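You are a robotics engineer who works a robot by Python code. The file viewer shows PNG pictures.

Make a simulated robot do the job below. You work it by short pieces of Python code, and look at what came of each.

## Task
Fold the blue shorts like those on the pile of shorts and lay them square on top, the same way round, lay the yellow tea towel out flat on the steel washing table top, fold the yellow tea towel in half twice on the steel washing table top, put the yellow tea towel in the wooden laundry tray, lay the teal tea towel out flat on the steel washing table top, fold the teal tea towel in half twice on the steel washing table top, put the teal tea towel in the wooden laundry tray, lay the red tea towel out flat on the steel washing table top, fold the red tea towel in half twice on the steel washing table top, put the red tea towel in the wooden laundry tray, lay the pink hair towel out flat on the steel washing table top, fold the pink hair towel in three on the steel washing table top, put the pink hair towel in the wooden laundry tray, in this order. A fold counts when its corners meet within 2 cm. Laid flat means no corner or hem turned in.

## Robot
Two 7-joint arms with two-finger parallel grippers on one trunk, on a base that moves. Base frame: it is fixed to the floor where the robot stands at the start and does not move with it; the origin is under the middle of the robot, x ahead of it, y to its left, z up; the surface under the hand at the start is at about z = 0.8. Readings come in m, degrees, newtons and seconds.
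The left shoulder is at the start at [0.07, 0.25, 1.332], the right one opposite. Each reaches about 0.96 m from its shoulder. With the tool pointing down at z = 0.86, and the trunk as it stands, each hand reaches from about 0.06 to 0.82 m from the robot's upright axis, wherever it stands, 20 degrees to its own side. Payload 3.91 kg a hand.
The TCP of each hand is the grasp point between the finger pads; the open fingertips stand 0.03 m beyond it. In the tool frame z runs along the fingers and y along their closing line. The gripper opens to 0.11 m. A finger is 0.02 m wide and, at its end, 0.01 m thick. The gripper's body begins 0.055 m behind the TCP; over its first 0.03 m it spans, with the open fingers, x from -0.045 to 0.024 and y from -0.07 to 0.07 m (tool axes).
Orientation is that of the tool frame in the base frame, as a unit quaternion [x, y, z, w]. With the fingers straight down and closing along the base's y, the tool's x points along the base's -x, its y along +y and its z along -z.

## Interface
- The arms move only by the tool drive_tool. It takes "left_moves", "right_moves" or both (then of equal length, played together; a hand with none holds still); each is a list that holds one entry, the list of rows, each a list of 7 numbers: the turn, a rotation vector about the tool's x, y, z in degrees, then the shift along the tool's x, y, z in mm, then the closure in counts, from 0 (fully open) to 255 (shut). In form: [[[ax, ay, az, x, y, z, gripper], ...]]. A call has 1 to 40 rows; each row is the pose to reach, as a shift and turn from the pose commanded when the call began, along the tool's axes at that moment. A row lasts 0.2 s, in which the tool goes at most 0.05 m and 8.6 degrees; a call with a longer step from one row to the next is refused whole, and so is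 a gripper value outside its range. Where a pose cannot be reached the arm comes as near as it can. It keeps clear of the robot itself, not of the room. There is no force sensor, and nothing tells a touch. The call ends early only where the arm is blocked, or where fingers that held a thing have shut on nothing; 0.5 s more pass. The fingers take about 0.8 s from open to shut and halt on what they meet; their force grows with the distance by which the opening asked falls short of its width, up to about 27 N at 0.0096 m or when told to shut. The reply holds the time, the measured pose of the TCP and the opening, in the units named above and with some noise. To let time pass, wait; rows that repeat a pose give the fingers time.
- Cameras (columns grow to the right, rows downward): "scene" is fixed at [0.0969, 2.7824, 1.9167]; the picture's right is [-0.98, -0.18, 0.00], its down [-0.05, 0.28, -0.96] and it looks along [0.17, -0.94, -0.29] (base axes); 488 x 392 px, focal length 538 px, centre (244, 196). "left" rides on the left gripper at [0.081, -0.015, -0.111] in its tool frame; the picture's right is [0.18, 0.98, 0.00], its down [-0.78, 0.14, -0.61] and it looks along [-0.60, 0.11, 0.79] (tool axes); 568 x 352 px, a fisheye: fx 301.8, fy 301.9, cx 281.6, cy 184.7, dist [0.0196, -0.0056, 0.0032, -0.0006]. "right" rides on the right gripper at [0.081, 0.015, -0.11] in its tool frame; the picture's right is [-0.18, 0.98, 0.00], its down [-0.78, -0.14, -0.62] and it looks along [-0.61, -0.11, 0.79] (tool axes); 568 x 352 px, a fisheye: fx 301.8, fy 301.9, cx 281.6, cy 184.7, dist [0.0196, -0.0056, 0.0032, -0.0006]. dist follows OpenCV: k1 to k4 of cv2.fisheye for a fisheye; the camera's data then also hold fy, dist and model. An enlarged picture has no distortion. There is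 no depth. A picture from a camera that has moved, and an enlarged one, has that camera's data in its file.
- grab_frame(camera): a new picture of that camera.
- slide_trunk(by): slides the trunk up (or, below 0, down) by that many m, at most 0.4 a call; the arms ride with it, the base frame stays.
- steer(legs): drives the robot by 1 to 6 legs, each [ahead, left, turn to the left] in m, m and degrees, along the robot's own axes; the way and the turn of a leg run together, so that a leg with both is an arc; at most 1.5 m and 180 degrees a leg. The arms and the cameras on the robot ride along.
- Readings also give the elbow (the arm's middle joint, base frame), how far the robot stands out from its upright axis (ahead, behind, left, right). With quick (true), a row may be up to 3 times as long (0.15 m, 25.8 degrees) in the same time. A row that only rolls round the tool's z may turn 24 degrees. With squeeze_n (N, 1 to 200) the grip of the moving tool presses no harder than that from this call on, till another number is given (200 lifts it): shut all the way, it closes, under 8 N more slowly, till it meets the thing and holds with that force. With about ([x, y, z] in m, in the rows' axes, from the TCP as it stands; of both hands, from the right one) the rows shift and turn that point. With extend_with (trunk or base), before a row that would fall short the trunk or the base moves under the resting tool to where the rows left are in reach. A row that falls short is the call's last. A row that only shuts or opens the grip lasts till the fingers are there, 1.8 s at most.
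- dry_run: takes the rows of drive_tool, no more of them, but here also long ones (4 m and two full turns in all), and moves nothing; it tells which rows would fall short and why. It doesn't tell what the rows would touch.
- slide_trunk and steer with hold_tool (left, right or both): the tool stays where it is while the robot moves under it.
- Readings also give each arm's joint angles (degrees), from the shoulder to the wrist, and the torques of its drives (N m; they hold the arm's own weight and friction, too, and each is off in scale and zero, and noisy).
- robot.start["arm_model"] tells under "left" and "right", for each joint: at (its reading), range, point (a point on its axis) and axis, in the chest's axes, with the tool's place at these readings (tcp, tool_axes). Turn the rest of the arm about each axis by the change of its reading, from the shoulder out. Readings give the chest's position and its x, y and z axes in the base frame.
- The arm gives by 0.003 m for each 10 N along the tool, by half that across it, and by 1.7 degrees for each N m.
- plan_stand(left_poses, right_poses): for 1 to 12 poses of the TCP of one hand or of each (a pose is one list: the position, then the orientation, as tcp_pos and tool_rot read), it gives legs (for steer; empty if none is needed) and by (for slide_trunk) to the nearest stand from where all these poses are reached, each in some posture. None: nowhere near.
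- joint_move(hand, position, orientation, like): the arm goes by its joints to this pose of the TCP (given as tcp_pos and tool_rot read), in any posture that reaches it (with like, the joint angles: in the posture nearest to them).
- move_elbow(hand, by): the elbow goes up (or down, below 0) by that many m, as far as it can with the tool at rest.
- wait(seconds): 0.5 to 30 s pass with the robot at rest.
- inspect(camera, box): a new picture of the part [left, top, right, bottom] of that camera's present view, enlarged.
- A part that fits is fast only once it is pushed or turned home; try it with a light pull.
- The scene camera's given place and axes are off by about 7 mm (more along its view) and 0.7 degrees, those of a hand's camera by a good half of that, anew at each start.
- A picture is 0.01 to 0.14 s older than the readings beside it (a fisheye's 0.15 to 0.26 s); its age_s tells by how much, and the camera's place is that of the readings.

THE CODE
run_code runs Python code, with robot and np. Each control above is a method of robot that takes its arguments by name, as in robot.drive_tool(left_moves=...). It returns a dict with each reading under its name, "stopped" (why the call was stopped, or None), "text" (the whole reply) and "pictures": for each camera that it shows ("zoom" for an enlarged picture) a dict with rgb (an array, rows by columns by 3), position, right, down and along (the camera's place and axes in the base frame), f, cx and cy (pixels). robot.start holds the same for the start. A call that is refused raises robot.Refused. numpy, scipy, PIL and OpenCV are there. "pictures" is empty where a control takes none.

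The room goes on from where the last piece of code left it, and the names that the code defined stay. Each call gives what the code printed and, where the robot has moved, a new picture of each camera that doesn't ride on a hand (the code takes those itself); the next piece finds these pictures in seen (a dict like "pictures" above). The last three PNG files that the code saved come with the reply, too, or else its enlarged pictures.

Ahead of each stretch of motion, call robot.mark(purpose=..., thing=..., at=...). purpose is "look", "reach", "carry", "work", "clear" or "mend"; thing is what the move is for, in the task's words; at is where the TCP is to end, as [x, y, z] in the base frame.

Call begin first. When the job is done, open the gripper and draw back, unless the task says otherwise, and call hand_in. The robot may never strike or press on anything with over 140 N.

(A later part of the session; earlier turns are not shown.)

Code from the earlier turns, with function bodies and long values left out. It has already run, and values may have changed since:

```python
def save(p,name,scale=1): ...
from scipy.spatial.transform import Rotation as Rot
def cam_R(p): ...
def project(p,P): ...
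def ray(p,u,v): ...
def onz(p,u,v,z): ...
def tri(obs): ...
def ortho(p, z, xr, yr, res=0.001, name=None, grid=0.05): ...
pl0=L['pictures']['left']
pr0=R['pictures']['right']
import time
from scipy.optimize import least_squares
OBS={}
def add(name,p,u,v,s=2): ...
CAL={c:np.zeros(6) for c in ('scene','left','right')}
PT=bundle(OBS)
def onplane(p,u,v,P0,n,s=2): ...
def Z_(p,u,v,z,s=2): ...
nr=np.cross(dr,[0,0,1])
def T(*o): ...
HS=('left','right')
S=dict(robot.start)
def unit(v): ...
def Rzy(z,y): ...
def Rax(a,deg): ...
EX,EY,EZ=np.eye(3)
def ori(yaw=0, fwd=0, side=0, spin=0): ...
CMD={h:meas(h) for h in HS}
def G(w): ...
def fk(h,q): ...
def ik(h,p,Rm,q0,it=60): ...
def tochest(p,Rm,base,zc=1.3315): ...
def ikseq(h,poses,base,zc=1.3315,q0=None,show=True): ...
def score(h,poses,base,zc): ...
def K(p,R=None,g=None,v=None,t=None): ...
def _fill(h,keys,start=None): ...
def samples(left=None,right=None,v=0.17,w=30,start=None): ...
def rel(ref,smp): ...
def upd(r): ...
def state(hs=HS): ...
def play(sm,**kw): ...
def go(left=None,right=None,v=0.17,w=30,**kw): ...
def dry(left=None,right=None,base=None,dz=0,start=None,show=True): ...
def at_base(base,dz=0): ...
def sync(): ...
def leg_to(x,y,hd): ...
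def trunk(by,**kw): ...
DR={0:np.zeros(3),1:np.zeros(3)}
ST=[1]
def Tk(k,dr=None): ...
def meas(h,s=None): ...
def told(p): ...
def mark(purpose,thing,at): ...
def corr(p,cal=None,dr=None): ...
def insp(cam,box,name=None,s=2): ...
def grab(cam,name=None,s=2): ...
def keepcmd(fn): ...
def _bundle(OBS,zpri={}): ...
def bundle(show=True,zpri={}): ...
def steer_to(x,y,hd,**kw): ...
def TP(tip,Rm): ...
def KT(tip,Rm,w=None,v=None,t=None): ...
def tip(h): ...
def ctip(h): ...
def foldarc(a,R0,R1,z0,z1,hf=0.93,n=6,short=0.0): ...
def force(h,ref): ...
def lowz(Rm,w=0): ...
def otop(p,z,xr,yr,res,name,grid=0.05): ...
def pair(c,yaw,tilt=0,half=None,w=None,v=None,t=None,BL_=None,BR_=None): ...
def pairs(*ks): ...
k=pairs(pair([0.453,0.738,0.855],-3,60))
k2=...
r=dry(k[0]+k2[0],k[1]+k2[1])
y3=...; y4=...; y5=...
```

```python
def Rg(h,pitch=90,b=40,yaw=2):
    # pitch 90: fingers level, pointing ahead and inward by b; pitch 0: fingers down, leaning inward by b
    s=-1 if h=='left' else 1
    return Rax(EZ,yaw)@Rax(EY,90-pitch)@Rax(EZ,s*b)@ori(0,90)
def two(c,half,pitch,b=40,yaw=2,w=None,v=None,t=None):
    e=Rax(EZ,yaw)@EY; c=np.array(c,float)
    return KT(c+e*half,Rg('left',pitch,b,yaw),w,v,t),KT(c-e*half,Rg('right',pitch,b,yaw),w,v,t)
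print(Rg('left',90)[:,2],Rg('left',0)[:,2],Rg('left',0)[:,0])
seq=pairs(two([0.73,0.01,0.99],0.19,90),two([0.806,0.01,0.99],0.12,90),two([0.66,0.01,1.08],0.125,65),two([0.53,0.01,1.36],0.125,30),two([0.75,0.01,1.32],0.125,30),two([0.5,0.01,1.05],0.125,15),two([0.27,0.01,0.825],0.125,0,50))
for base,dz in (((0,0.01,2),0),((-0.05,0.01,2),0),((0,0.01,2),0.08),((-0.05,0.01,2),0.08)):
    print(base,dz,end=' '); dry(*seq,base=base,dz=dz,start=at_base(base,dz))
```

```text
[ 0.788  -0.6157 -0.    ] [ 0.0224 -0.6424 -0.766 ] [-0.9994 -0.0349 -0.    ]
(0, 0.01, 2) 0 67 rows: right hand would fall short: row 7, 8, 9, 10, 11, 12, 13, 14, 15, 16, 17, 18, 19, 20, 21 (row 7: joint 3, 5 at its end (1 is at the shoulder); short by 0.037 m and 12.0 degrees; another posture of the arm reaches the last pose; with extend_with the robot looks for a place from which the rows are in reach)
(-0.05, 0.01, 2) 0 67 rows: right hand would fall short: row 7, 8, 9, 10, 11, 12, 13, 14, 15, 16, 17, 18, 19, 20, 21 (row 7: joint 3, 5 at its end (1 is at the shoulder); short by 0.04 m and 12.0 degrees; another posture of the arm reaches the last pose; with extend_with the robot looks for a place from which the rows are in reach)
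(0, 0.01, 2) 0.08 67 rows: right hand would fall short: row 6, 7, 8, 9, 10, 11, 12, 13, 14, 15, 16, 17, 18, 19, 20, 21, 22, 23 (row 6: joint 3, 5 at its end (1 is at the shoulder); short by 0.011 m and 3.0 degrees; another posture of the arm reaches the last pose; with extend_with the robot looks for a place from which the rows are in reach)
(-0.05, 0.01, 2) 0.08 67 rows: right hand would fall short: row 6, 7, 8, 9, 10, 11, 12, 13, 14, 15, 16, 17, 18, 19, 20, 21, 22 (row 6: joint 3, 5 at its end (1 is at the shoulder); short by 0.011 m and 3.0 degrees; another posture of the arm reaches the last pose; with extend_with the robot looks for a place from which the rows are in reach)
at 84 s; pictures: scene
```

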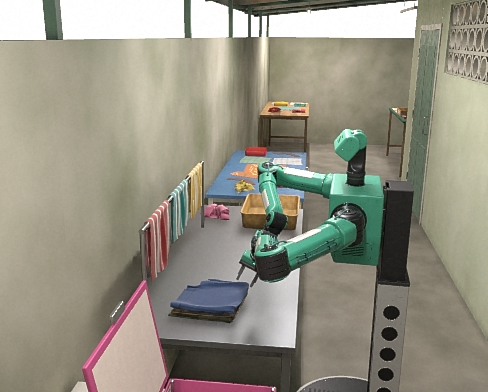

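```python
QN={'left':[60,45,-85,90,45,-60,75],'right':[60,45,-85,90,45,-60,75]}
base=(-0.03,0.01,2)
sm=samples(*seq,start=at_base(base))
for h,ks in zip(HS,seq):
    ikseq(h,[(k['p'],k['R']) for k in ks],base,1.25,QN[h])
```

```text
l [0.7  0.22 0.99] [ 38.  41. -51.  87. -21.   6.  74.] err 0.000 marg 57 elbow [0.22 0.52 1.01]
l [0.78 0.15 0.99] [ 48.  27. -56.  71. -19.   8.  72.] err 0.000 marg 50 elbow [0.3  0.44 1.02]
l [0.63 0.15 1.09] [ 78.  51. -90. 109.  30. -20.  70.] err 0.000 marg 35 elbow [0.28 0.57 1.19]
l [0.51 0.15 1.38] [107.  50. -71. 109. 107. -68.  55.] err 0.000 marg 35 elbow [0.27 0.56 1.34]
l [0.73 0.15 1.34] [ 95.  29. -63.  68.  99. -73.  29.] err 0.000 marg 42 elbow [0.38 0.45 1.29]
l [0.49 0.15 1.07] [ 66.  54. -67. 120.  88. -58.  55.] err 0.000 marg 24 elbow [0.25 0.58 1.16]
l [0.26 0.16 0.84] [ 25.  65. -74. 129.  76. -31.  45.] err 0.000 marg 15 elbow [0.1  0.62 1.08]
r [ 0.71 -0.2   0.99] [ 38.  45. -49.  86. -15.  12.  71.] err 0.000 marg 58 elbow [ 0.24 -0.5   1.03]
r [ 0.79 -0.13  0.99] [ 48.  33. -56.  70. -15.  12.  70.] err 0.000 marg 56 elbow [ 0.32 -0.43  1.03]
r [ 0.64 -0.13  1.09] [ 83.  56. -97. 109.  32. -14.  69.] err 0.000 marg 35 elbow [ 0.29 -0.55  1.22]
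r [ 0.52 -0.13  1.38] [109.  55. -73. 109. 111. -68.  50.] err 0.000 marg 35 elbow [ 0.29 -0.54  1.34]
r [ 0.74 -0.13  1.34] [ 95.  33. -63.  67. 102. -75.  25.] err 0.000 marg 40 elbow [ 0.39 -0.43  1.29]
r [ 0.5  -0.13  1.07] [ 64.  59. -66. 120.  92. -58.  49.] err 0.000 marg 24 elbow [ 0.26 -0.56  1.16]
r [ 0.28 -0.14  0.84] [ 24.  68. -73. 129.  82. -30.  38.] err 0.000 marg 15 elbow [ 0.13 -0.6   1.1 ]
at 84 s; pictures: none, as the robot has not moved
```

```python
def jmove(h,key,like):
    A,t=Tk(ST[0]); r=robot.joint_move(hand=h,position=told(key['p']),orientation=[float(x) for x in Rot.from_matrix(A.T@key['R']).as_quat()],like=[float(x) for x in like]); upd(r)
    CMD[h]=(key['p'],key['R'])
    if r['stopped']: print('STOPPED',r['stopped']); CMD[h]=meas(h)
mark('reach','yellow tea towel',[0.78,0.15,0.99])
steer_to(-0.03,0.01,2); state()
y3=insp('left',[150,0,568,260],'a.png'); y4=insp('right',[150,0,568,260],'b.png')
```

```text
left p [0.4268 0.2236 0.9962] dev mm [0. 0. 0.] rot 0.0 w 0.0499 q [  87.   58. -103.  138.   52.  -69.   -5.] elb [0.26 0.59 1.23]
right p [0.4284 0.0197 0.9975] dev mm [0. 0. 0.] rot 0.0 w 0.0503 q [  96.   18. -109.  125. -120.   82.   24.] elb [ 0.44 -0.33  1.28]
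t 87.4 chest [-0.0191, 0.0087, 1.2512] base [-0.025, 0.006, 1.7]
at 87 s; pictures: scene, a.png, b.png
```

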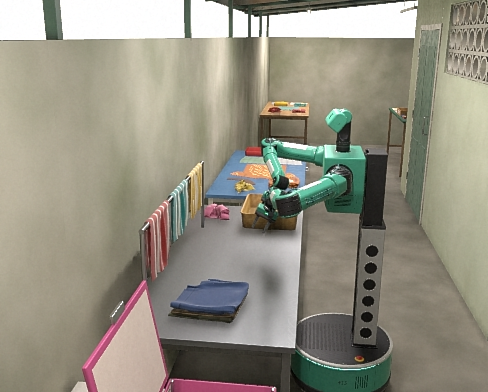

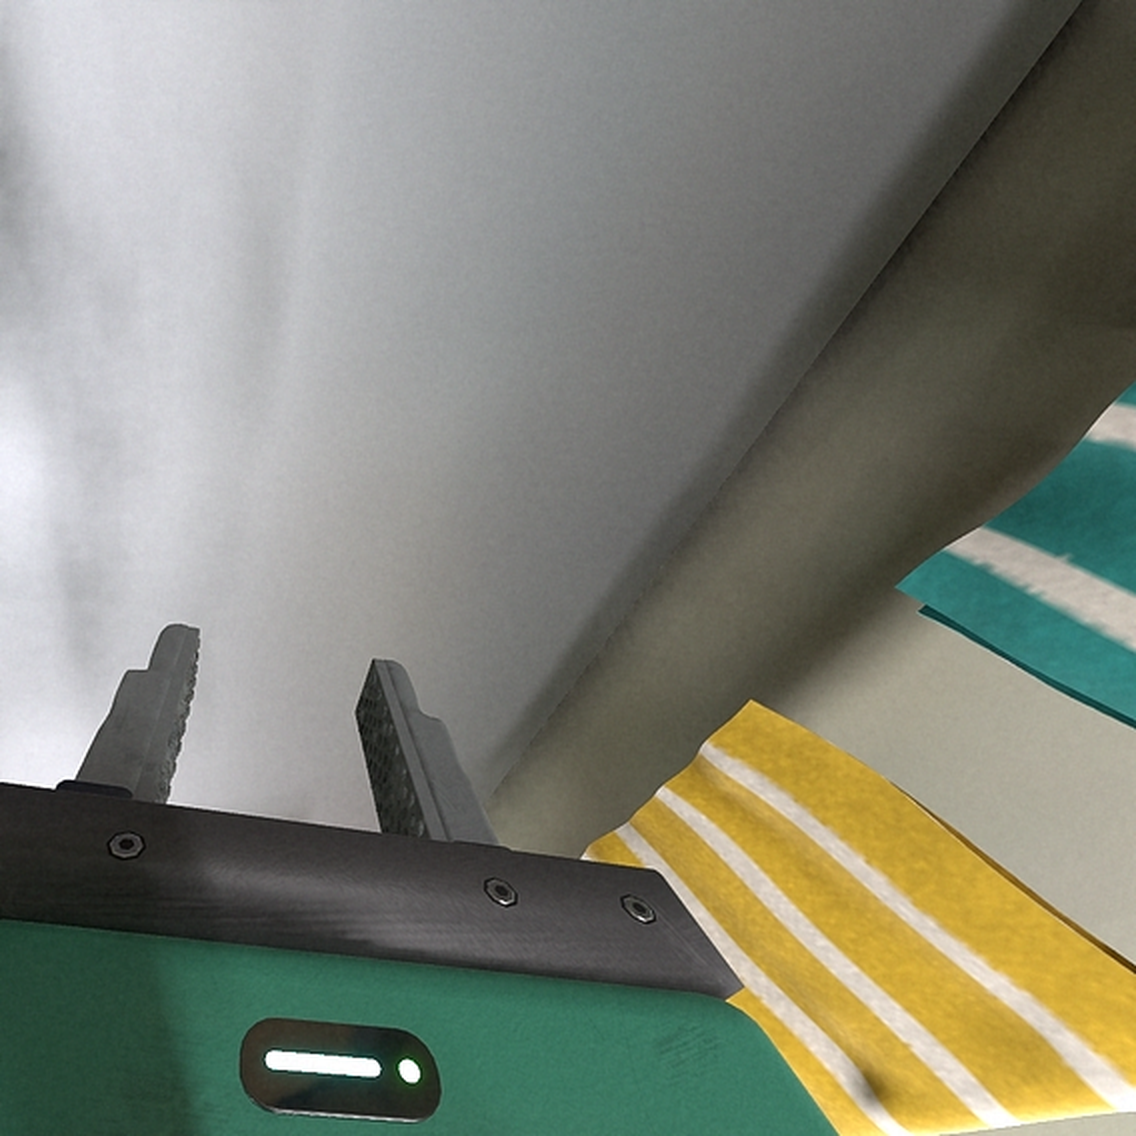

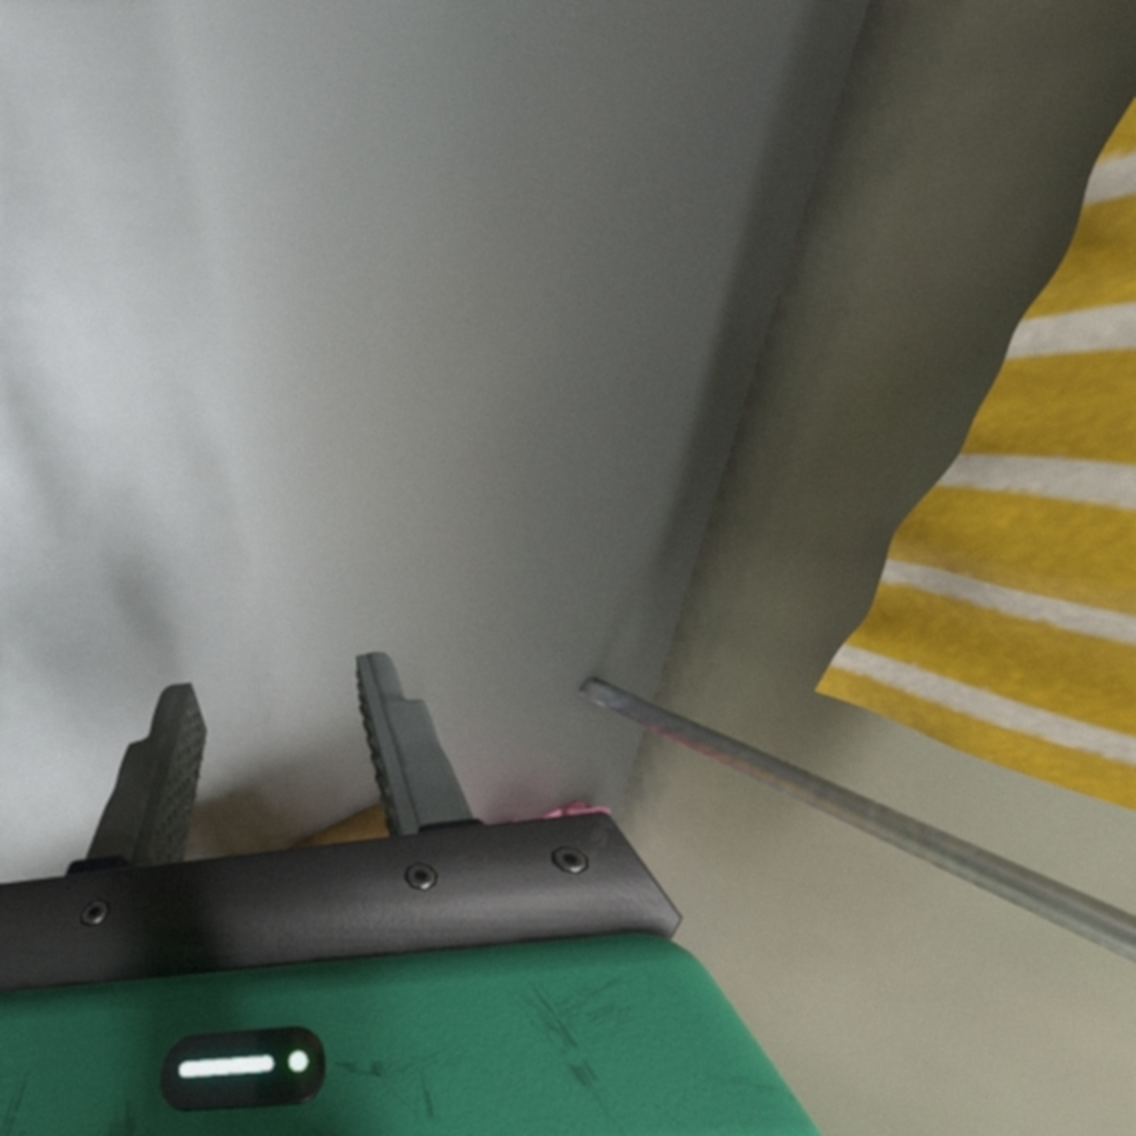

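```python
add('yFL',y3,751,700); add('tealFR',y3,896,586); add('tealBR',y3,919,611); add('yFR',y4,815,690); add('postR',y4,590,688)
bundle(False)
for n in ('yFL','yFR','tealFR','postR'): print(n,PT[n],tri([(corr(p),u,v) for p,u,v in OBS[n]])[1])
PI=84
kl=KT(PT['yFL']+[0,-0.02,0.012]-0.085*Rg('left',PI)[:,2],Rg('left',PI),0.045)
kr=KT(PT['yFR']+[0,0.02,0.012]-0.085*Rg('right',PI)[:,2],Rg('right',PI),0.045)
k0=KT([0.60,-0.17,1.07],Rg('right',70,30))
r=dry([KT([0.58,0.23,1.01],Rg('left',55,25)@Rax(EZ,30),0.045),kl],None)
if 'every row' in r['text']:
    go([KT([0.58,0.23,1.01],Rg('left',55,25)@Rax(EZ,30),0.045),kl],None,v=0.2,w=40)
    q,e,mg,_=ik('right',*tochest(k0['p'],k0['R'],(-0.025,0.01,1.7),1.25),[60,50,-75,100,20,-20,70]); print(q,e)
    jmove('right',k0,q); state()
```

```text
scene [0.3236 1.0353 0.3746] [ 0.0001  0.0004 -0.0052]
left [ 0.0689 -0.3685 -0.0153] [0.0029 0.0057 0.0042]
right [-0.1294 -0.0855 -0.0934] [ 0.0005 -0.0025 -0.0104]
drift {0: (array([0., 0.]), np.float64(0.0)), 1: (array([0.0001, 0.0072]), np.float64(-0.12)), 2: (array([0.0001, 0.0094]), np.float64(-0.07)), 3: (array([-0.0077,  0.0139]), np.float64(-0.54))}
yFL [0.7999 0.1509 0.9813] [0.0006, 0.0008, 0.0007, 0.0009]
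yFR [ 0.8113 -0.1299  0.9767] [0.0008, 0.0026, 0.0019]
tealFR [0.7958 0.2392 0.9872] [0.0005, 0.0019, 0.0017, 0.0002, 0.0005]
postR [ 0.8246 -0.2131  0.812 ] [0.0005, 0.0008, 0.001, 0.0002]
16 rows: every row is in reach
[ 51.8182  65.3059 -65.7635 124.7468  17.9439 -29.2812  67.667 ] 3.502283252741243e-16
left p [0.7108 0.1992 1.0027] dev mm [ 1.1 -2.5  0.2] rot 0.2 w 0.0441 q [ 48.  42. -63.  89.  10.  -1.  54.] elb [0.27 0.52 1.05]
right p [ 0.5763 -0.186   1.0789] dev mm [ 0.2 -0.1  0. ] rot 0.1 w 0.0503 q [ 53.  67. -67. 124.  19. -27.  67.] elb [ 0.21 -0.6   1.15]
t 94.9 chest [-0.0188, 0.0064, 1.2513] base [-0.025, 0.0061, 1.7]
at 95 s; pictures: scene
```

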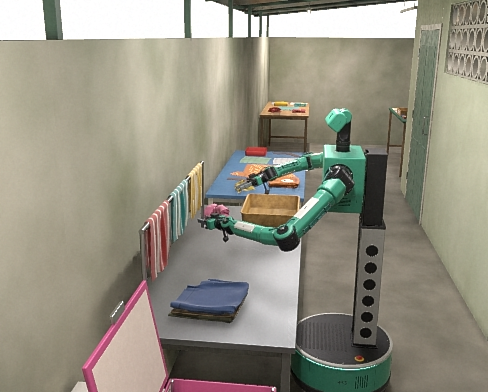

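```python
kr=KT(PT['yFR']+[0,0.016,0.012]-0.06*Rg('right',PI)[:,2],Rg('right',PI),0.045)
ks=[K(kr['p']+[-0.02,-0.005,0.04],Rg('right',80),G(0.045)),kr]
print('cam',kr['p']+kr['R']@np.array([0.081,0.015,-0.11]))
r=dry(None,ks)
if 'every row' in r['text']:
    go(None,ks); state()
    y3=grab('left','a.png'); y4=grab('right','b.png'); y5=insp('scene',[170,160,260,240],'c.png')
```

```text
cam [ 0.6451 -0.2368  0.9252]
6 rows: every row is in reach
left p [0.7103 0.1994 1.0031] dev mm [ 0.6 -2.3  0.6] rot 0.2 w 0.0441 q [ 48.  42. -63.  89.  10.  -2.  54.] elb [0.27 0.52 1.05]
right p [ 0.745  -0.1741  0.9961] dev mm [0.2 0.  0.2] rot 0.3 w 0.0445 q [ 56.  46. -73.  81.  22.  10.  50.] elb [ 0.31 -0.51  1.1 ]
t 96.7 chest [-0.0185, 0.0066, 1.2513] base [-0.025, 0.0061, 1.7]
at 97 s; pictures: scene, a.png, b.png, c.png
```

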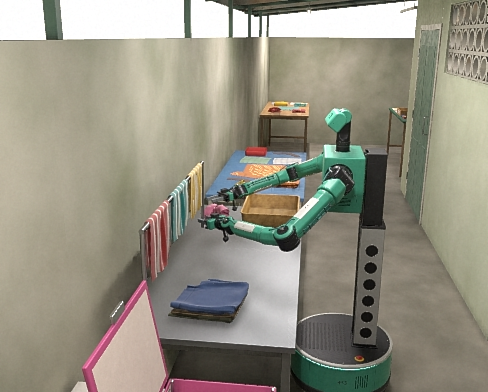

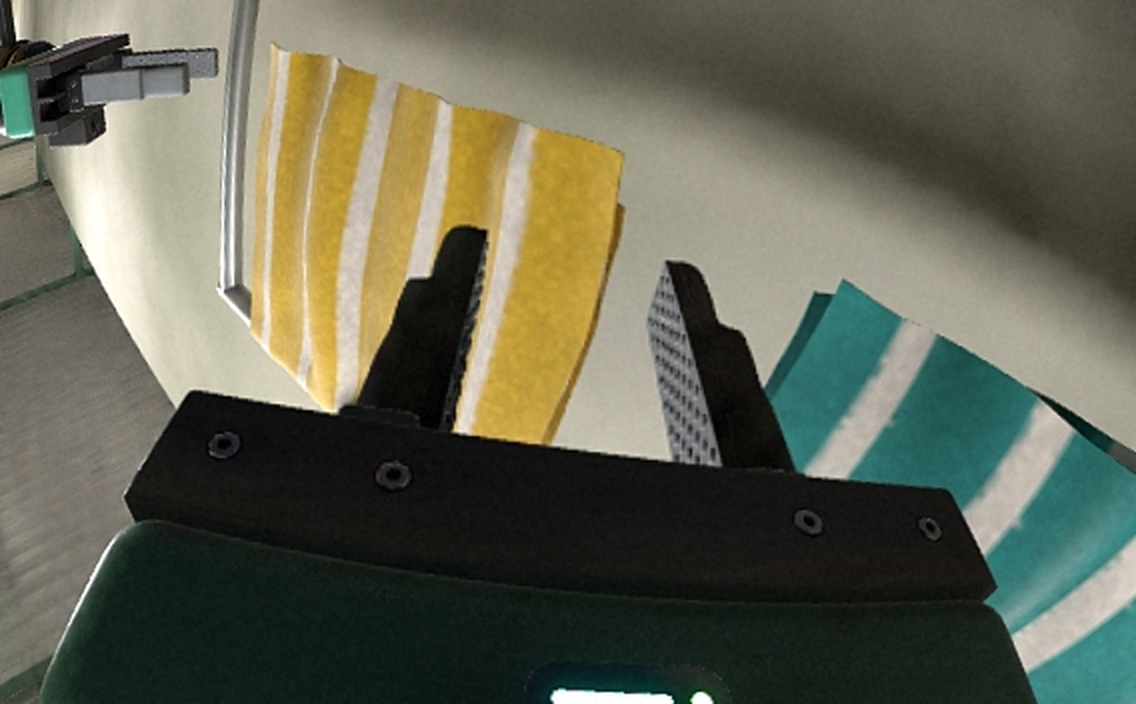

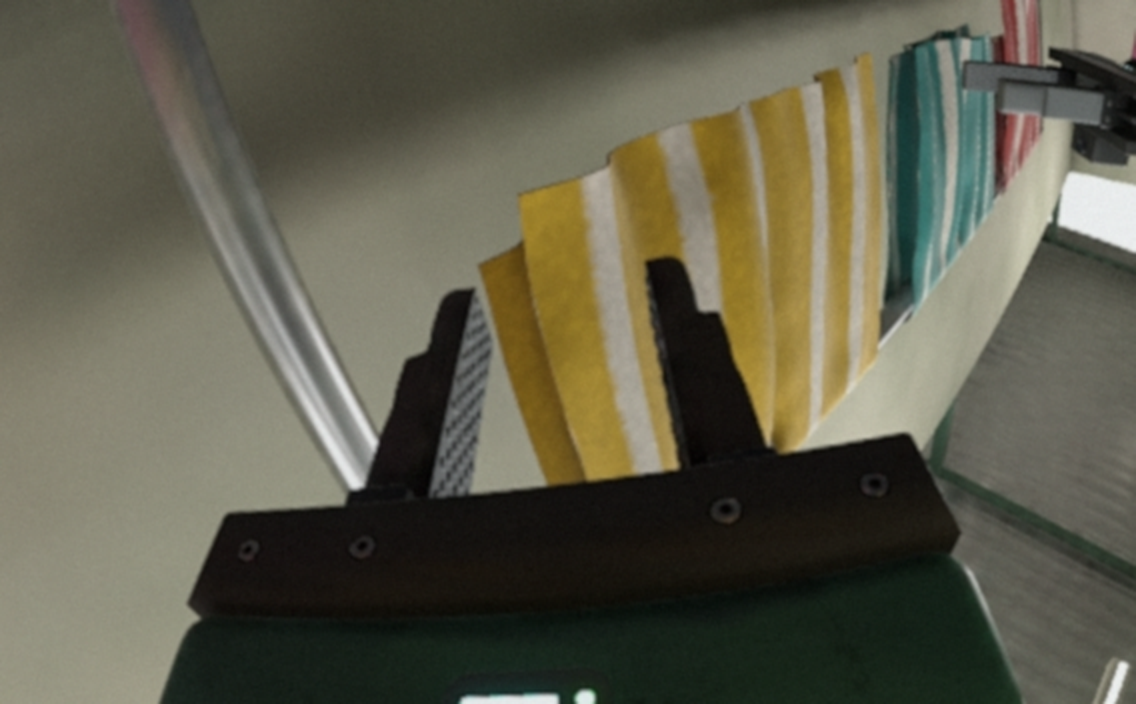

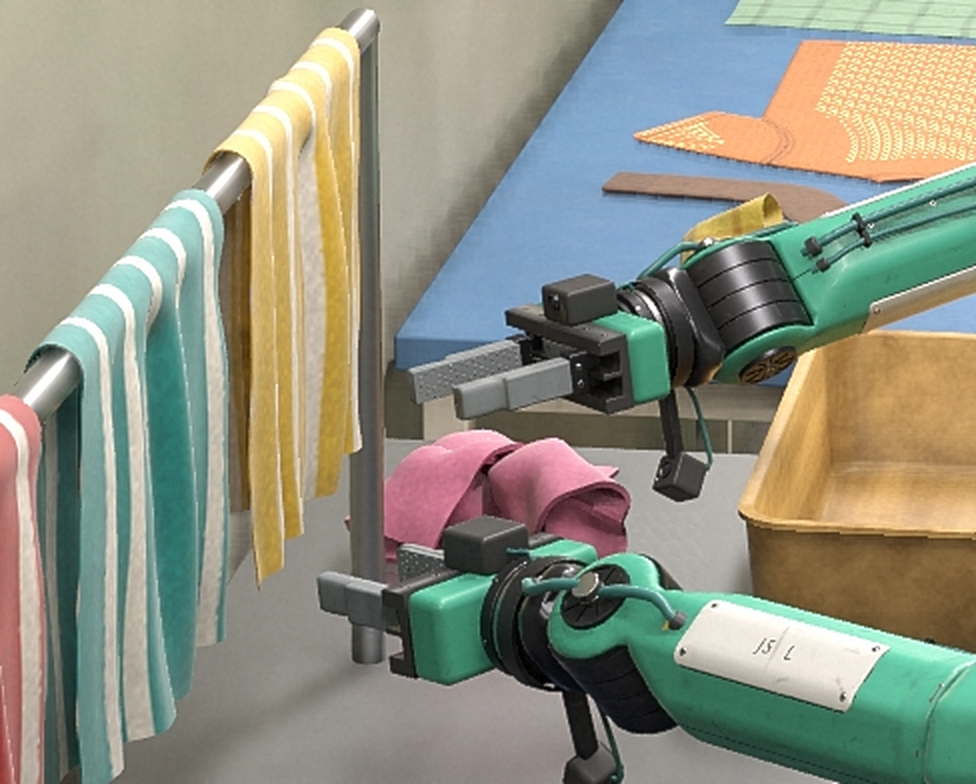

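```python
def toolpt(h,x,y,z): p,Rm=meas(h); return p+Rm@np.array([x,y,z])
def px(p,P,raw=False,s=2):
    q=corr(p,{p['cam']:np.zeros(6)}) if raw else corr(p); return (project(q,np.array(P))+.5)*s-.5
for h,p,obs in (('left',y3,((488,229),(667,261))),('right',y4,((474,289),(646,261)))):
    w=S[h+'_grip_width']
    for sg,o in zip((-1,1),obs): print(h,o,'raw',px(p,toolpt(h,0.009,sg*w/2,0.03),True),'cal',px(p,toolpt(h,0.009,sg*w/2,0.03)))
def Traw(*o):
    return tri([(corr(p,{p['cam']:np.zeros(6)}),(u+.5)/2-.5,(v+.5)/2-.5) for p,u,v in o])
print('FL',T((y3,624,153),(y4,869,55)),Traw((y3,624,153),(y4,869,55)),PT['yFL'])
print('FR',T((y3,272,44),(y4,519,195)),Traw((y3,272,44),(y4,519,195)),PT['yFR'])
print('stripe1',T((y3,534,127),(y4,853,64)),'stripe5',T((y3,280,51),(y4,581,178)))
print('BR',onplane(y4,479,264,[0.836,-0.13,0],nr),'BL',onplane(y3,625,206,[0.825,0.14,0],nr))
print('right outer tip seen from left',T((y3,217,62),(y4,478,310)),toolpt('right',0,-0.022,0.03))
```

```text
left (488, 229) raw [486.5664 245.5625] cal [477.5553 221.4239]
left (667, 261) raw [651.1417 271.9891] cal [646.0295 248.4834]
right (474, 289) raw [475.4742 278.1239] cal [479.9192 290.7948]
right (646, 261) raw [642.5885 251.4148] cal [637.1319 266.2069]
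FL (array([0.8012, 0.1545, 0.9761]), [0.0047, 0.0047]) (array([0.8045, 0.1484, 0.9765]), [0.0006, 0.0006]) [0.7999 0.1509 0.9813]
FR (array([ 0.8108, -0.1286,  0.9799]), [0.0071, 0.0071]) (array([ 0.809 , -0.1314,  0.979 ]), [0.0022, 0.0022]) [ 0.8113 -0.1299  0.9767]
stripe1 (array([0.7964, 0.1162, 0.9775]), [0.0056, 0.0056]) stripe5 (array([ 0.8049, -0.1046,  0.9818]), [0.0068, 0.0068])
BR [ 0.8364 -0.1398  0.9987] BL [0.8247 0.1482 1.0067]
right outer tip seen from left (array([ 0.7884, -0.1685,  0.9984]), [0.0058, 0.0058]) [ 0.7818 -0.1702  0.9922]
at 97 s; pictures: none, as the robot has not moved
```

```python
add('yFL',y3,624,153); add('yFL',y4,869,55); add('yFR',y3,272,44); add('yFR',y4,519,195); add('tealFR',y3,843,280); add('tealBR',y3,814,292); add('tealFR',y4,892,57)
FT={'left':[(0.11,(361,212),(780,285)),(0.0702,(437,223),(713,270)),(0.0499,(476,229),(676,264)),(0.0441,(488,229),(667,261))],
    'right':[(0.11,(366,310),(765,247)),(0.0889,(402,302),(729,248)),(0.0686,(435,295),(690,255)),(0.0499,(468,290),(657,259)),(0.0445,(474,289),(646,261))]}
def toolcam(h,p,s):
    P,Rm=np.array(s[h+'_tcp_pos']),Rot.from_quat(s[h+'_tool_rot']).as_matrix(); q=dict(p)
    q['position']=Rm.T@(np.array(p['position'])-P); q['right'],q['down'],q['along']=cam_R(p)@Rm; q['st']=0; return q
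TC={'left':toolcam('left',pl0,robot.start),'right':toolcam('right',pr0,robot.start)}
print(TC['left']['position'],TC['right']['position'])
def _bundle(OBS,zpri={}):
    names=[n for n in OBS if len(OBS[n])>=2]
    X0=np.array([tri([(corr(p),u,v) for p,u,v in OBS[n]])[0] for n in names])
    cams=['scene','left','right']; sts=sorted({p.get('st',0) for n in names for p,u,v in OBS[n] if p['cam']!='scene'}-{0})
    sig={'scene':[np.radians(.6)]*3+[.005,.005,.01],'left':[np.radians(.35)]*3+[.003]*3,'right':[np.radians(.35)]*3+[.003]*3}
    key=lambda p:(p['cam'],)+tuple(np.round(np.array(p['position'])/0.02).astype(int))
    pics={}
    for n in names:
        for p,u,v in OBS[n]: pics.setdefault(key(p),p)
    pk=[k for k in pics if k[0]!='scene']; n0=18+3*len(sts); n1=n0+6*len(pk); n2=n1+3
    loc=[(i,key(p),cam_R(p)@ray(p,u,v),0.002 if p['cam']=='scene' else 0.001) for i,n in enumerate(names) for p,u,v in OBS[n]]
    def res(x):
        cal={c:x[6*i:6*i+6] for i,c in enumerate(cams)}; dr={0:np.zeros(3)}; dr.update({k:x[18+3*i:21+3*i] for i,k in enumerate(sts)})
        X=x[n2:].reshape(-1,3); Q={k:corr(p,cal,dr) for k,p in pics.items()}; Q={k:(q['position'],cam_R(q)) for k,q in Q.items()}
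        pe=x[n0:n1].reshape(-1,6); Rp=Rot.from_rotvec(pe[:,3:]).as_matrix()
        for j,k in enumerate(pk): Q[k]=(Q[k][0]+pe[j,:3],Q[k][1]@Rp[j].T)
        E=np.array([X[i]-Q[k][0] for i,k,d,s in loc]); Dd=np.array([d@Q[k][1]/s for i,k,d,s in loc]); r=[np.cross(E,Dd).ravel()]
        r.append((pe/([.0022]*3+[np.radians(.2)]*3)).ravel())
        f=x[n1:n2]; r.append((f-[0.009,0.001,0.03])/[.0015,.001,.001])
        for h in HS:
            P=np.array([[f[0],sg*(w/2+f[1]),f[2]] for w,a,b in FT[h] for sg in (-1,1)]); o=np.array([c for w,a,b in FT[h] for c in (a,b)])
            r.append((((project(corr(TC[h],cal,dr),P)+.5)*2-.5)-o).ravel()/2.5)
        for c in cams: r.append(cal[c]/sig[c])
        for k in sts: r.append(dr[k]/[.03,.03,.015])
        return np.concatenate(r)
    s=least_squares(res,np.concatenate([CAL[c] for c in cams]+[DR[k] for k in sts]+[np.zeros(6*len(pk)),[0.009,0.001,0.03],X0.ravel()]),loss='soft_l1',x_scale=0.01,max_nfev=25)
    for i,c in enumerate(cams): CAL[c]=s.x[6*i:6*i+6]
    for i,k in enumerate(sts): DR[k]=s.x[18+3*i:21+3*i]
    for k,e in zip(pk,s.x[n0:n1].reshape(-1,6)): print(k,np.round(e[:3]*1000,1),np.round(np.degrees(e[3:]),2))
    print('tip',s.x[n1:n2])
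    return dict(zip(names,s.x[n2:].reshape(-1,3)))
t0=time.time(); bundle(False); print(time.time()-t0)
for n in ('yFL','yFR','tealFR','tealBR','postR','hLi','pWl'): print(n,PT[n],tri([(corr(p),u,v) for p,u,v in OBS[n]])[1])
print('FL',T((y3,624,153),(y4,869,55)),'FR',T((y3,272,44),(y4,519,195)))
print('stripe1',T((y3,534,127),(y4,853,64)),'stripe5',T((y3,280,51),(y4,581,178)))
```

```text
[ 0.0815 -0.0144 -0.1106] [ 0.0804  0.0153 -0.1094]
('left', np.int64(15), np.int64(9), np.int64(76)) [ 0.5 -0.1  0.1] [-0.11 -0.04 -0.01]
('right', np.int64(21), np.int64(-5), np.int64(74)) [-0.3 -0.1  0.1] [-0.08  0.02  0.01]
('left', np.int64(17), np.int64(18), np.int64(72)) [ 3.5 -1.3 -0.9] [-0.02 -0.08  0.01]
('right', np.int64(15), np.int64(4), np.int64(70)) [ 0.  -0.4 -0.7] [-0.09 -0.01 -0.03]
('right', np.int64(13), np.int64(22), np.int64(50)) [-0.3  1.   1.1] [-0.02 -0.04  0.03]
('left', np.int64(29), np.int64(15), np.int64(47)) [-2.3  0.6 -0.9] [ 0.02  0.05 -0.01]
('right', np.int64(20), np.int64(5), np.int64(55)) [-0.5 -0.1  0.9] [-0.03 -0.   -0.04]
('left', np.int64(20), np.int64(37), np.int64(63)) [ 1.3 -0.4 -0.8] [ 0.04 -0.06 -0.03]
('right', np.int64(25), np.int64(29), np.int64(63)) [-1.2  0.5  1.4] [0.07 0.05 0.05]
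('left', np.int64(18), np.int64(15), np.int64(54)) [ 0.4 -0.3  0.4] [ 0.02 -0.03 -0.01]
('left', np.int64(31), np.int64(12), np.int64(47)) [ 1.3  0.4 -5.7] [0.46 0.08 0.04]
('right', np.int64(33), np.int64(-12), np.int64(46)) [-1.3  0.1  2.3] [-0.   -0.05  0.13]
tip [0.0091 0.0011 0.0299]
scene [0.2607 1.0564 0.4228] [ 0.0007 -0.     -0.0026]
left [ 0.2707 -0.2453  0.1113] [-0.0018  0.0041  0.0059]
right [-0.0183 -0.1385 -0.0642] [-0.0008 -0.0029 -0.0062]
drift {0: (array([0., 0.]), np.float64(0.0)), 1: (array([-0.0006,  0.0061]), np.float64(0.02)), 2: (array([0.0022, 0.0059]), np.float64(0.0)), 3: (array([-0.0126,  0.0055]), np.float64(0.45))}
1.1579172611236572
yFL [0.7993 0.1463 0.9757] [0.0006, 0.0019, 0.0017, 0.0013, 0.0045, 0.0053]
yFR [ 0.8092 -0.1327  0.9749] [0.0008, 0.0057, 0.0016, 0.0099, 0.004]
tealFR [0.7965 0.2351 0.9827] [0.0033, 0.0041, 0.0031, 0.0049, 0.0014, 0.0074, 0.0136]
tealBR [0.8146 0.2266 0.9956] [0.0015, 0.0024, 0.0009, 0.0031, 0.0032]
postR [ 0.8235 -0.216   0.8091] [0.0007, 0.0006, 0.0008, 0.0003]
hLi [0.2545 0.1573 0.8039] [0.0004, 0.0021, 0.0033, 0.0005, 0.0014]
pWl [0.7066 0.8669 0.8295] [0.002, 0.0008, 0.0014, 0.0028]
FL (array([0.7977, 0.1465, 0.9762]), [0.0048, 0.0048]) FR (array([ 0.8096, -0.133 ,  0.9789]), [0.0067, 0.0067])
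stripe1 (array([0.7932, 0.108 , 0.9775]), [0.0057, 0.0057]) stripe5 (array([ 0.8035, -0.1098,  0.9809]), [0.0065, 0.0065])
at 97 s; pictures: none, as the robot has not moved
```

```python
cL=onplane(y3,624,153,[0.7985,0,0],EX); cR=onplane(y4,519,195,[0.810,0,0],EX); print(cL,cR)
print('stripe L',onplane(y3,534,127,[0.793,0,0],EX),'stripe R',onplane(y4,581,178,[0.804,0,0],EX))
print('BR',onplane(y4,479,264,[0.833,-0.13,0],nr),'BL',onplane(y3,625,206,[0.822,0.14,0],nr))
print(tip('left'),tip('right'))
def railgrasp(h,c,tdir,d=0.024,dz=0.013,w=0.042,b=40):
    Rm=Rg(h,PI,b); t=unit(tdir); P=np.array(c)+d*t+EZ*dz
    return [KT(P-t*0.02-0.012*Rm[:,2],Rm,w,v=0.07),KT(P,Rm,w,v=0.04)]
gl=railgrasp('left',cL,[-0.12,-1,0]); gr_=railgrasp('right',cR,[-0.2,1,0])
for h,g in (('left',gl),('right',gr_)):
    sg=1 if h=='left' else -1
    for k in g: print(h,'outer pad',k['p']+k['R']@[0,sg*0.021,0.03],'inner pad',k['p']+k['R']@[0,-sg*0.021,0.03],'body',k['p']+k['R']@[0,sg*0.07,-0.055])
dry(gl,gr_)
```

```text
[0.7985 0.1453 0.9813] [ 0.81   -0.1338  0.972 ]
stripe L [0.793  0.1069 0.9832] stripe R [ 0.804  -0.1108  0.9742]
BR [ 0.8335 -0.1439  0.9968] BL [0.822  0.1404 1.0072]
[0.7285 0.1775 1.0006] [ 0.7677 -0.1567  0.9936]
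left outer pad [0.8015 0.1652 0.9939] inner pad [0.7758 0.1322 0.9967] body [0.7648 0.2562 0.9974]
left outer pad [0.8085 0.138  0.9929] inner pad [0.7828 0.1049 0.9957] body [0.7719 0.2289 0.9964]
right outer pad [ 0.8143 -0.1535  0.9845] inner pad [ 0.7864 -0.1223  0.9873] body [ 0.7841 -0.2468  0.988 ]
right outer pad [ 0.8193 -0.1259  0.9835] inner pad [ 0.7913 -0.0946  0.9864] body [ 0.7891 -0.2191  0.9871]
9 rows: every row is in reach
at 97 s; pictures: scene
```

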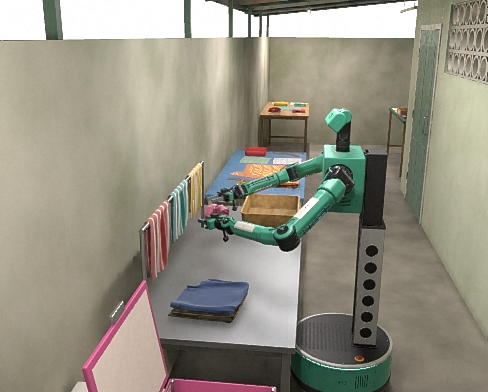

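```python
def railgrasp(h,c,tdir,d=0.024,dz=0.012,w=0.042,b=40,deep=0.004):
    Rm=Rg(h,PI,b); t=unit(tdir); P=np.array(c)+d*t+EZ*dz+EX*deep
    return [KT(P-t*0.024-0.004*Rm[:,2],Rm,w,v=0.07),KT(P,Rm,w,v=0.04)]
gl=railgrasp('left',cL,[-0.12,-1,0]); gr_=railgrasp('right',cR,[-0.2,1,0])
go(gl,gr_); state()
y3=insp('left',[200,60,380,220],'a.png'); y4=insp('right',[190,60,370,220],'b.png')
```

```text
left p [0.7767 0.1392 0.9949] dev mm [ 0.6 -0.7 -0.8] rot 0.4 w 0.041 q [ 56.  30. -69.  73.  11.   2.  54.] elb [0.33 0.45 1.06]
right p [ 0.7877 -0.1304  0.9858] dev mm [ 0.5 -0.1 -0.6] rot 0.5 w 0.0413 q [ 58.  37. -74.  72.  21.   9.  49.] elb [ 0.35 -0.46  1.08]
t 99.6 chest [-0.0176, 0.0065, 1.2513] base [-0.025, 0.0061, 1.7]
at 100 s; pictures: scene, a.png, b.png
```

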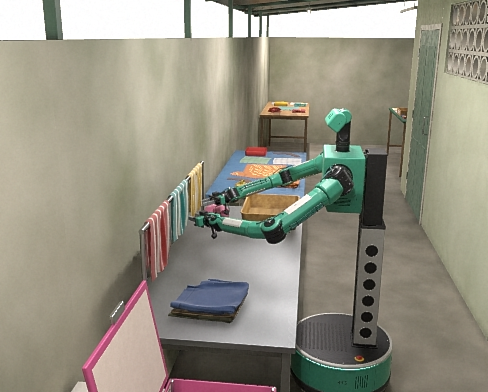

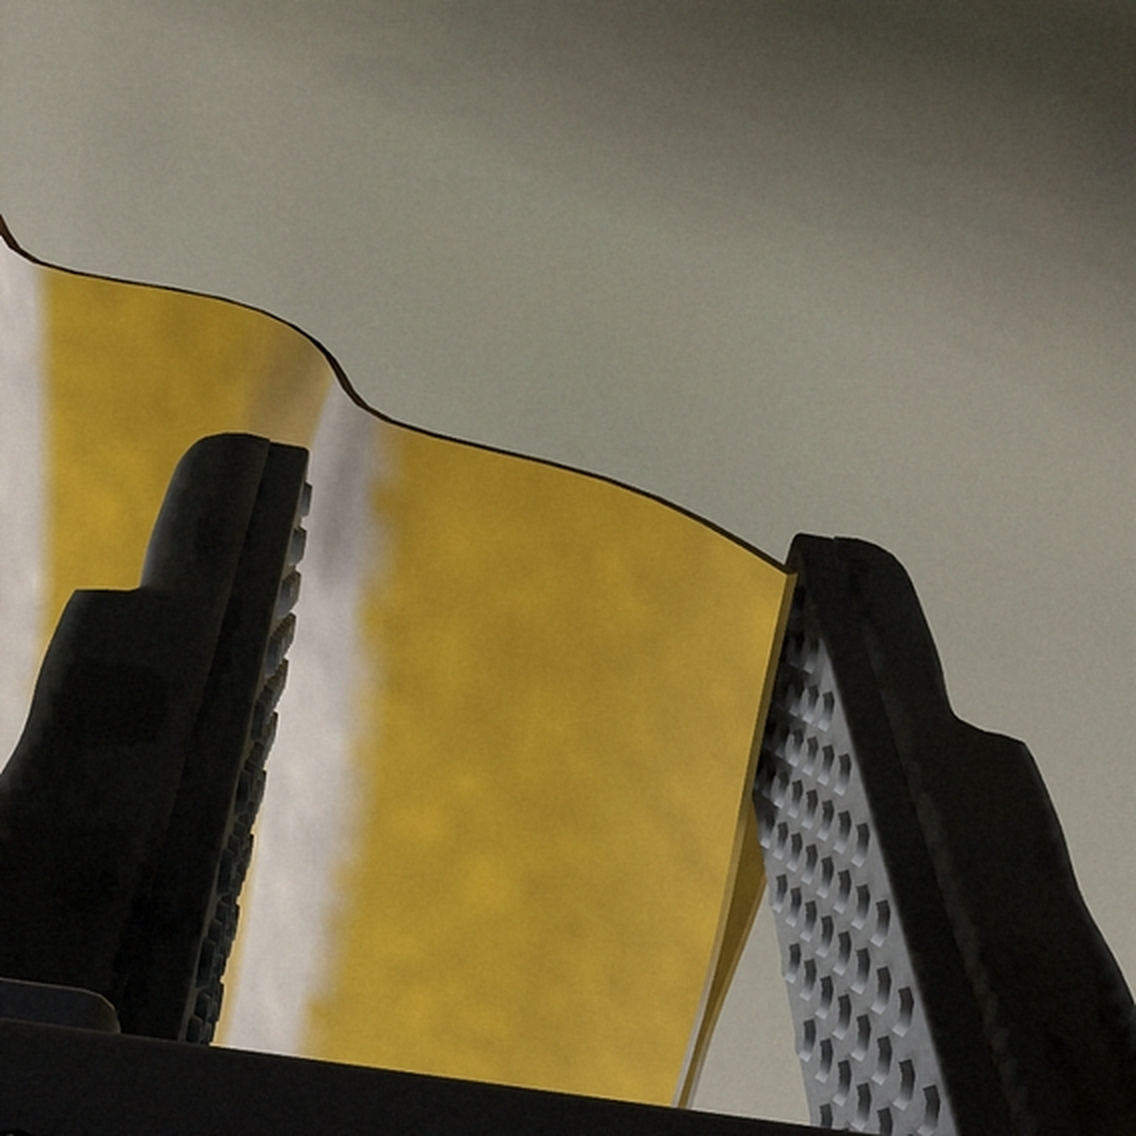

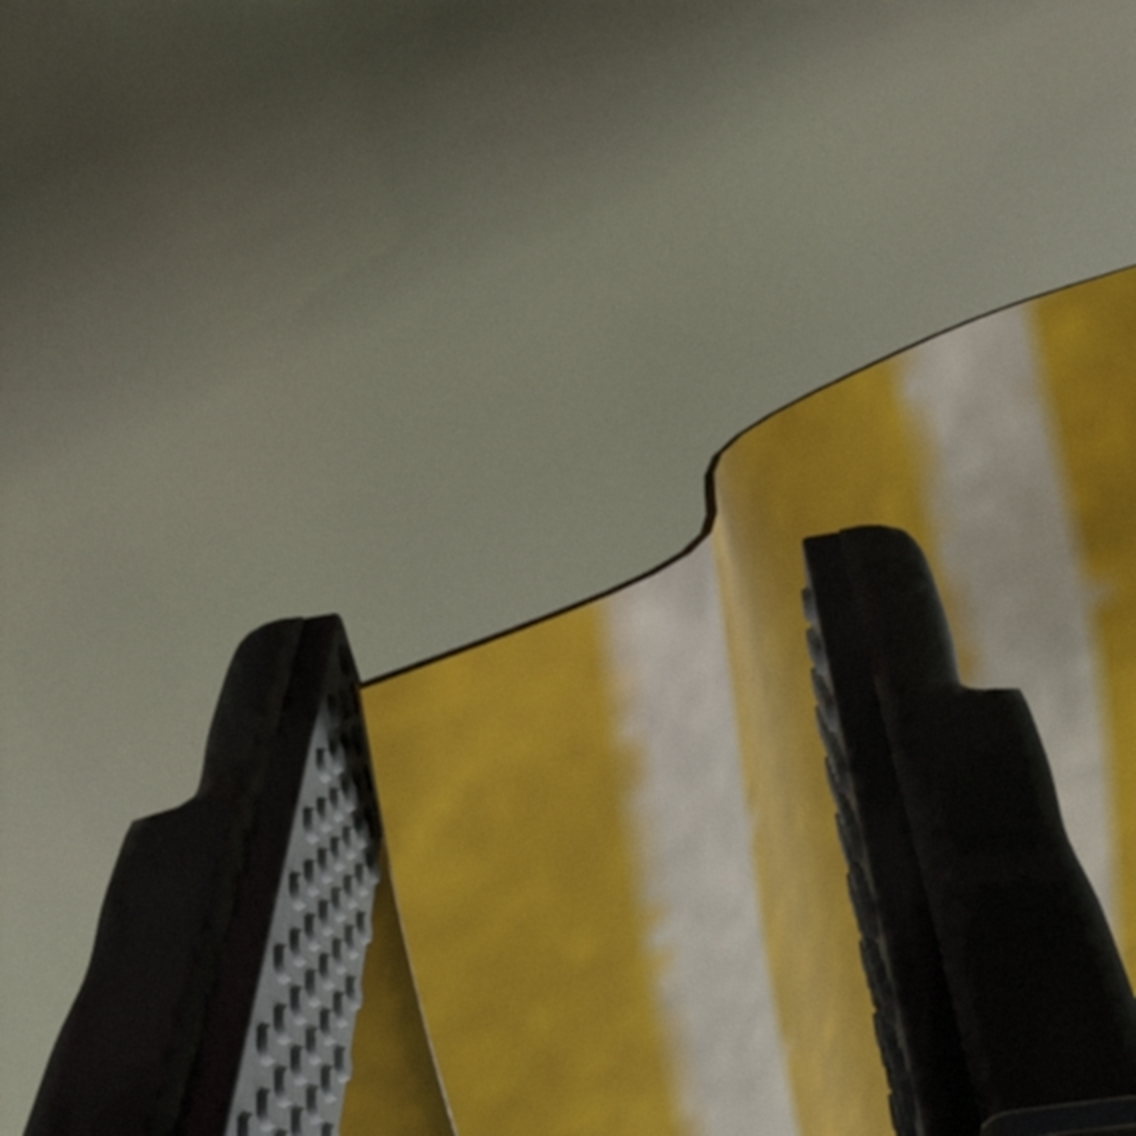

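```python
pa=grab('left'); pb=grab('right')
a=px(pa,tip('right'),s=1); b=px(pb,tip('left'),s=1); print(a,b)
y6=insp('left',[max(0,a[0]-35),max(0,a[1]-35),a[0]+35,a[1]+35],'a.png'); y7=insp('right',[b[0]-35,max(0,b[1]-35),b[0]+35,b[1]+35],'b.png'); y5=insp('scene',[180,178,225,225],'c.png')
```

```text
[114.1057  36.9479] [450.6126  65.2235]
at 100 s; pictures: a.png, b.png, c.png
```

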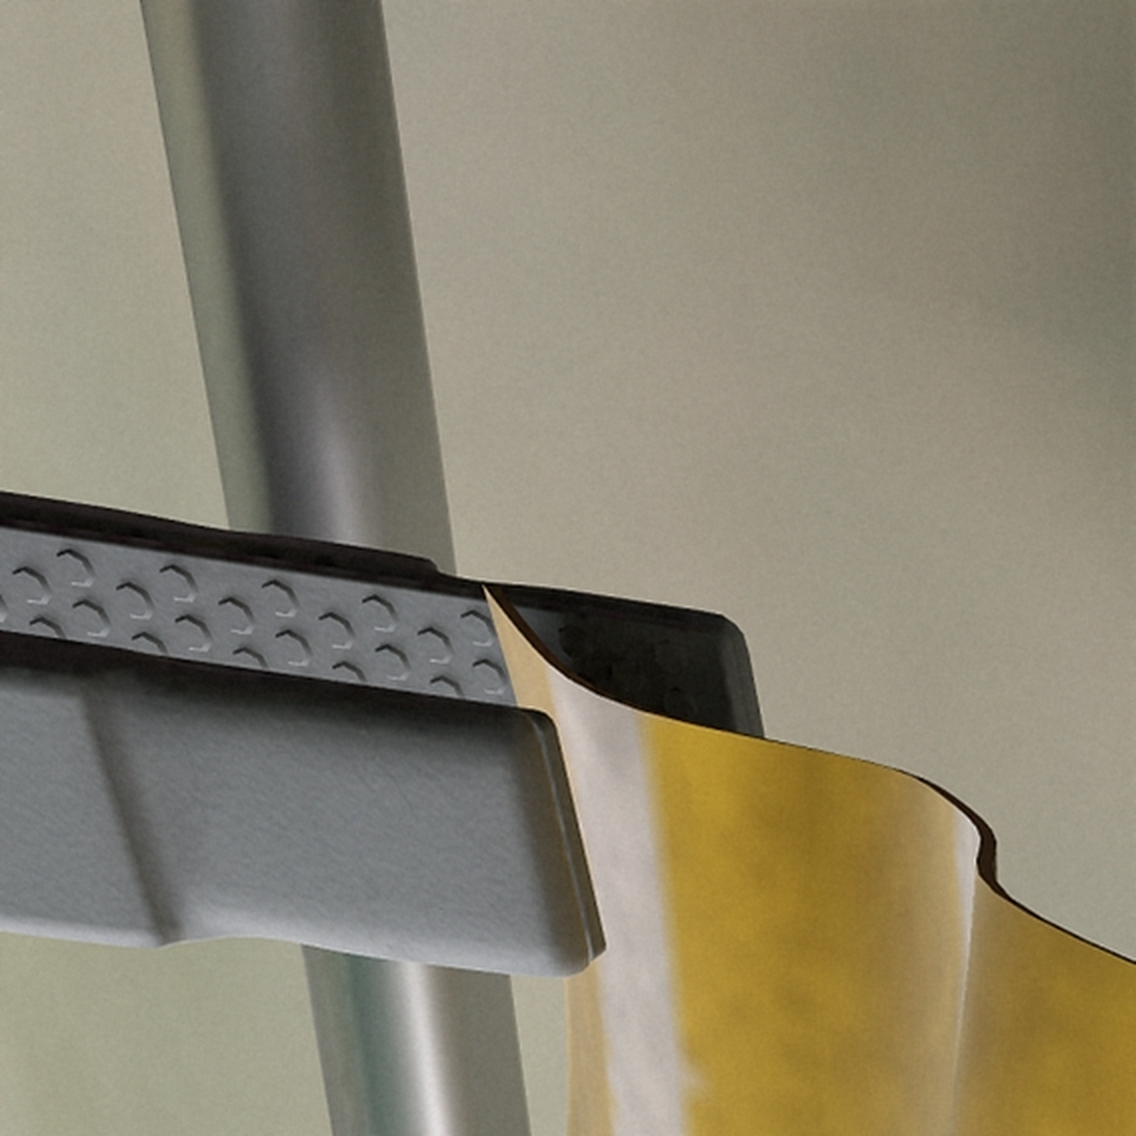

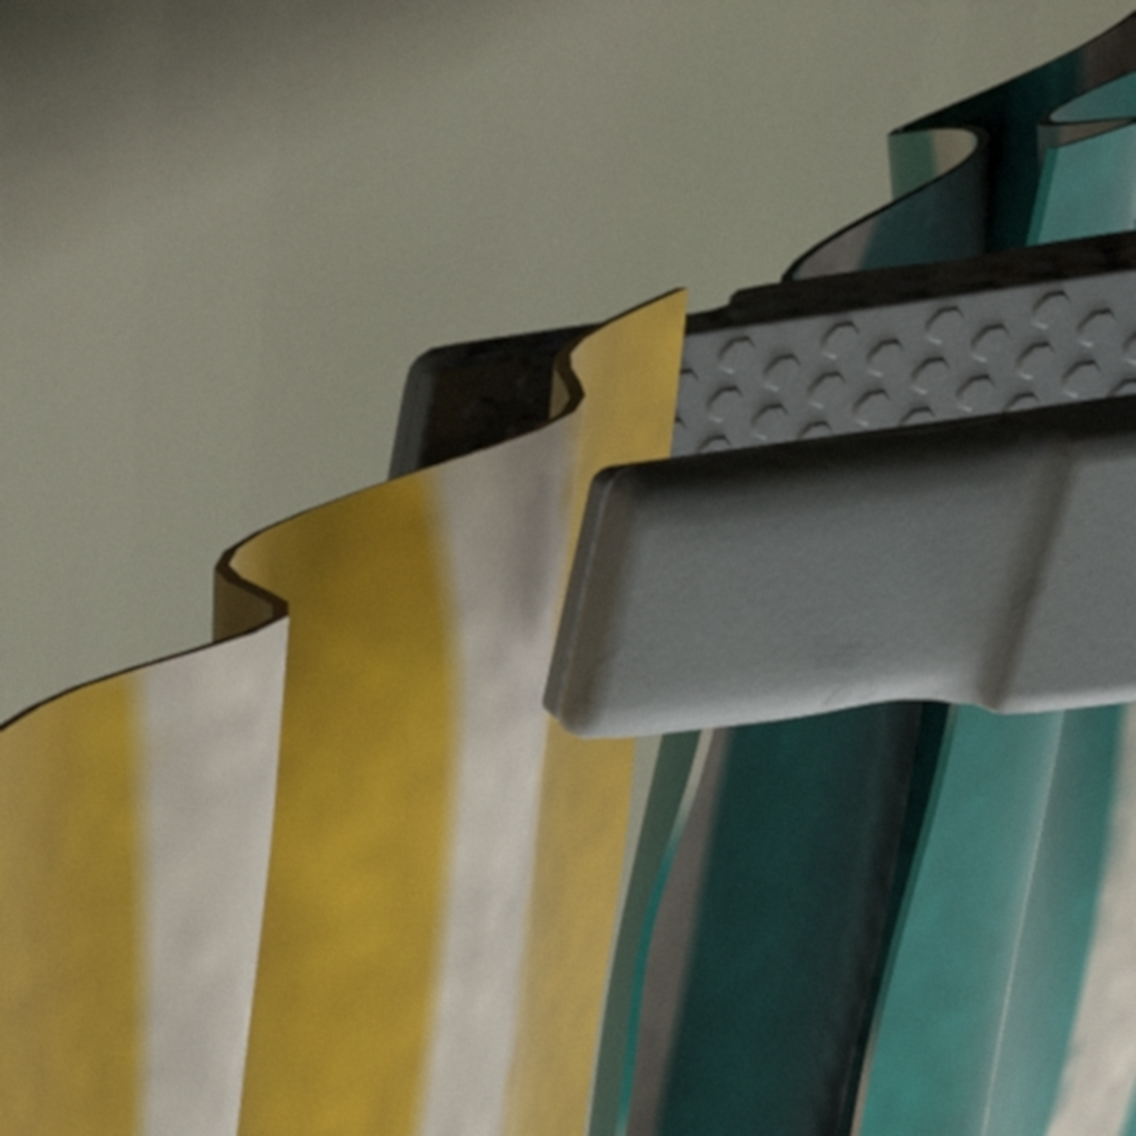

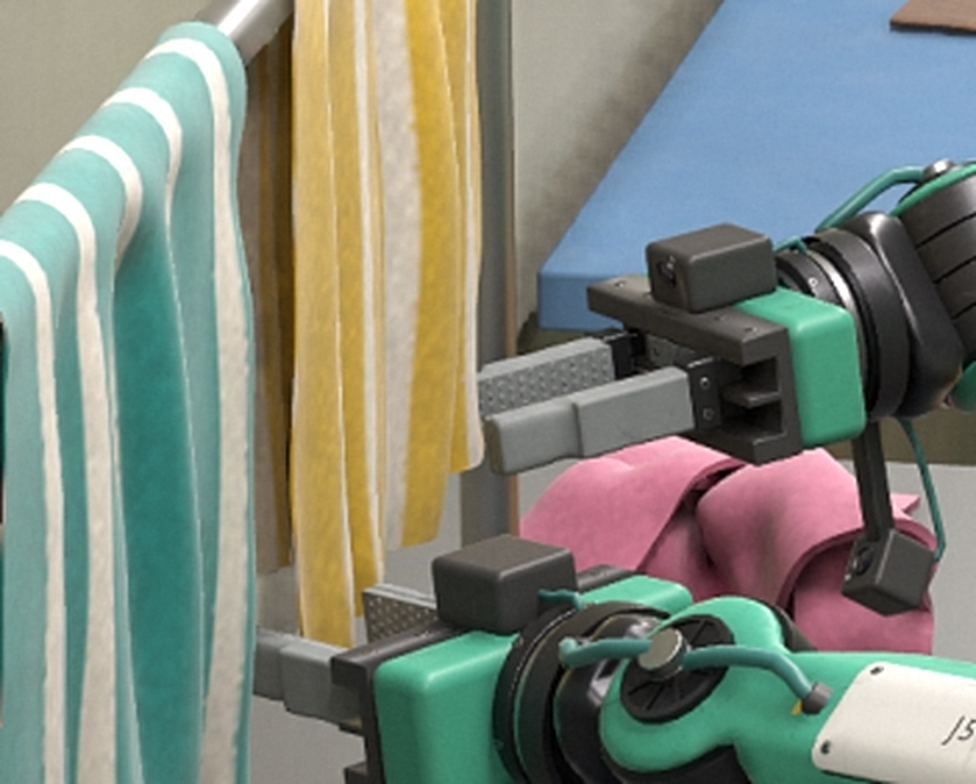

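```python
go([K(None,g=255,t=0.8),K(None,t=0.2)],[K(None,g=255,t=0.8),K(None,t=0.2)]); state()
y6=insp('left',[max(0,a[0]-35),max(0,a[1]-35),a[0]+35,a[1]+35],'a.png',1.3); y7=insp('right',[b[0]-35,max(0,b[1]-35),b[0]+35,b[1]+35],'b.png',1.3); y3=grab('left','c.png')
```

```text
left p [0.7773 0.1389 0.9949] dev mm [ 1.1 -1.1 -0.8] rot 0.4 w 0.0023 q [ 57.  30. -69.  72.  11.   3.  54.] elb [0.33 0.45 1.06]
right p [ 0.7877 -0.1306  0.986 ] dev mm [ 0.5 -0.3 -0.4] rot 0.2 w 0.002 q [ 58.  37. -73.  72.  21.   9.  49.] elb [ 0.34 -0.46  1.08]
t 111.5 chest [-0.0176, 0.0065, 1.2513] base [-0.025, 0.0061, 1.7]
at 112 s; pictures: scene, a.png, b.png, c.png
```

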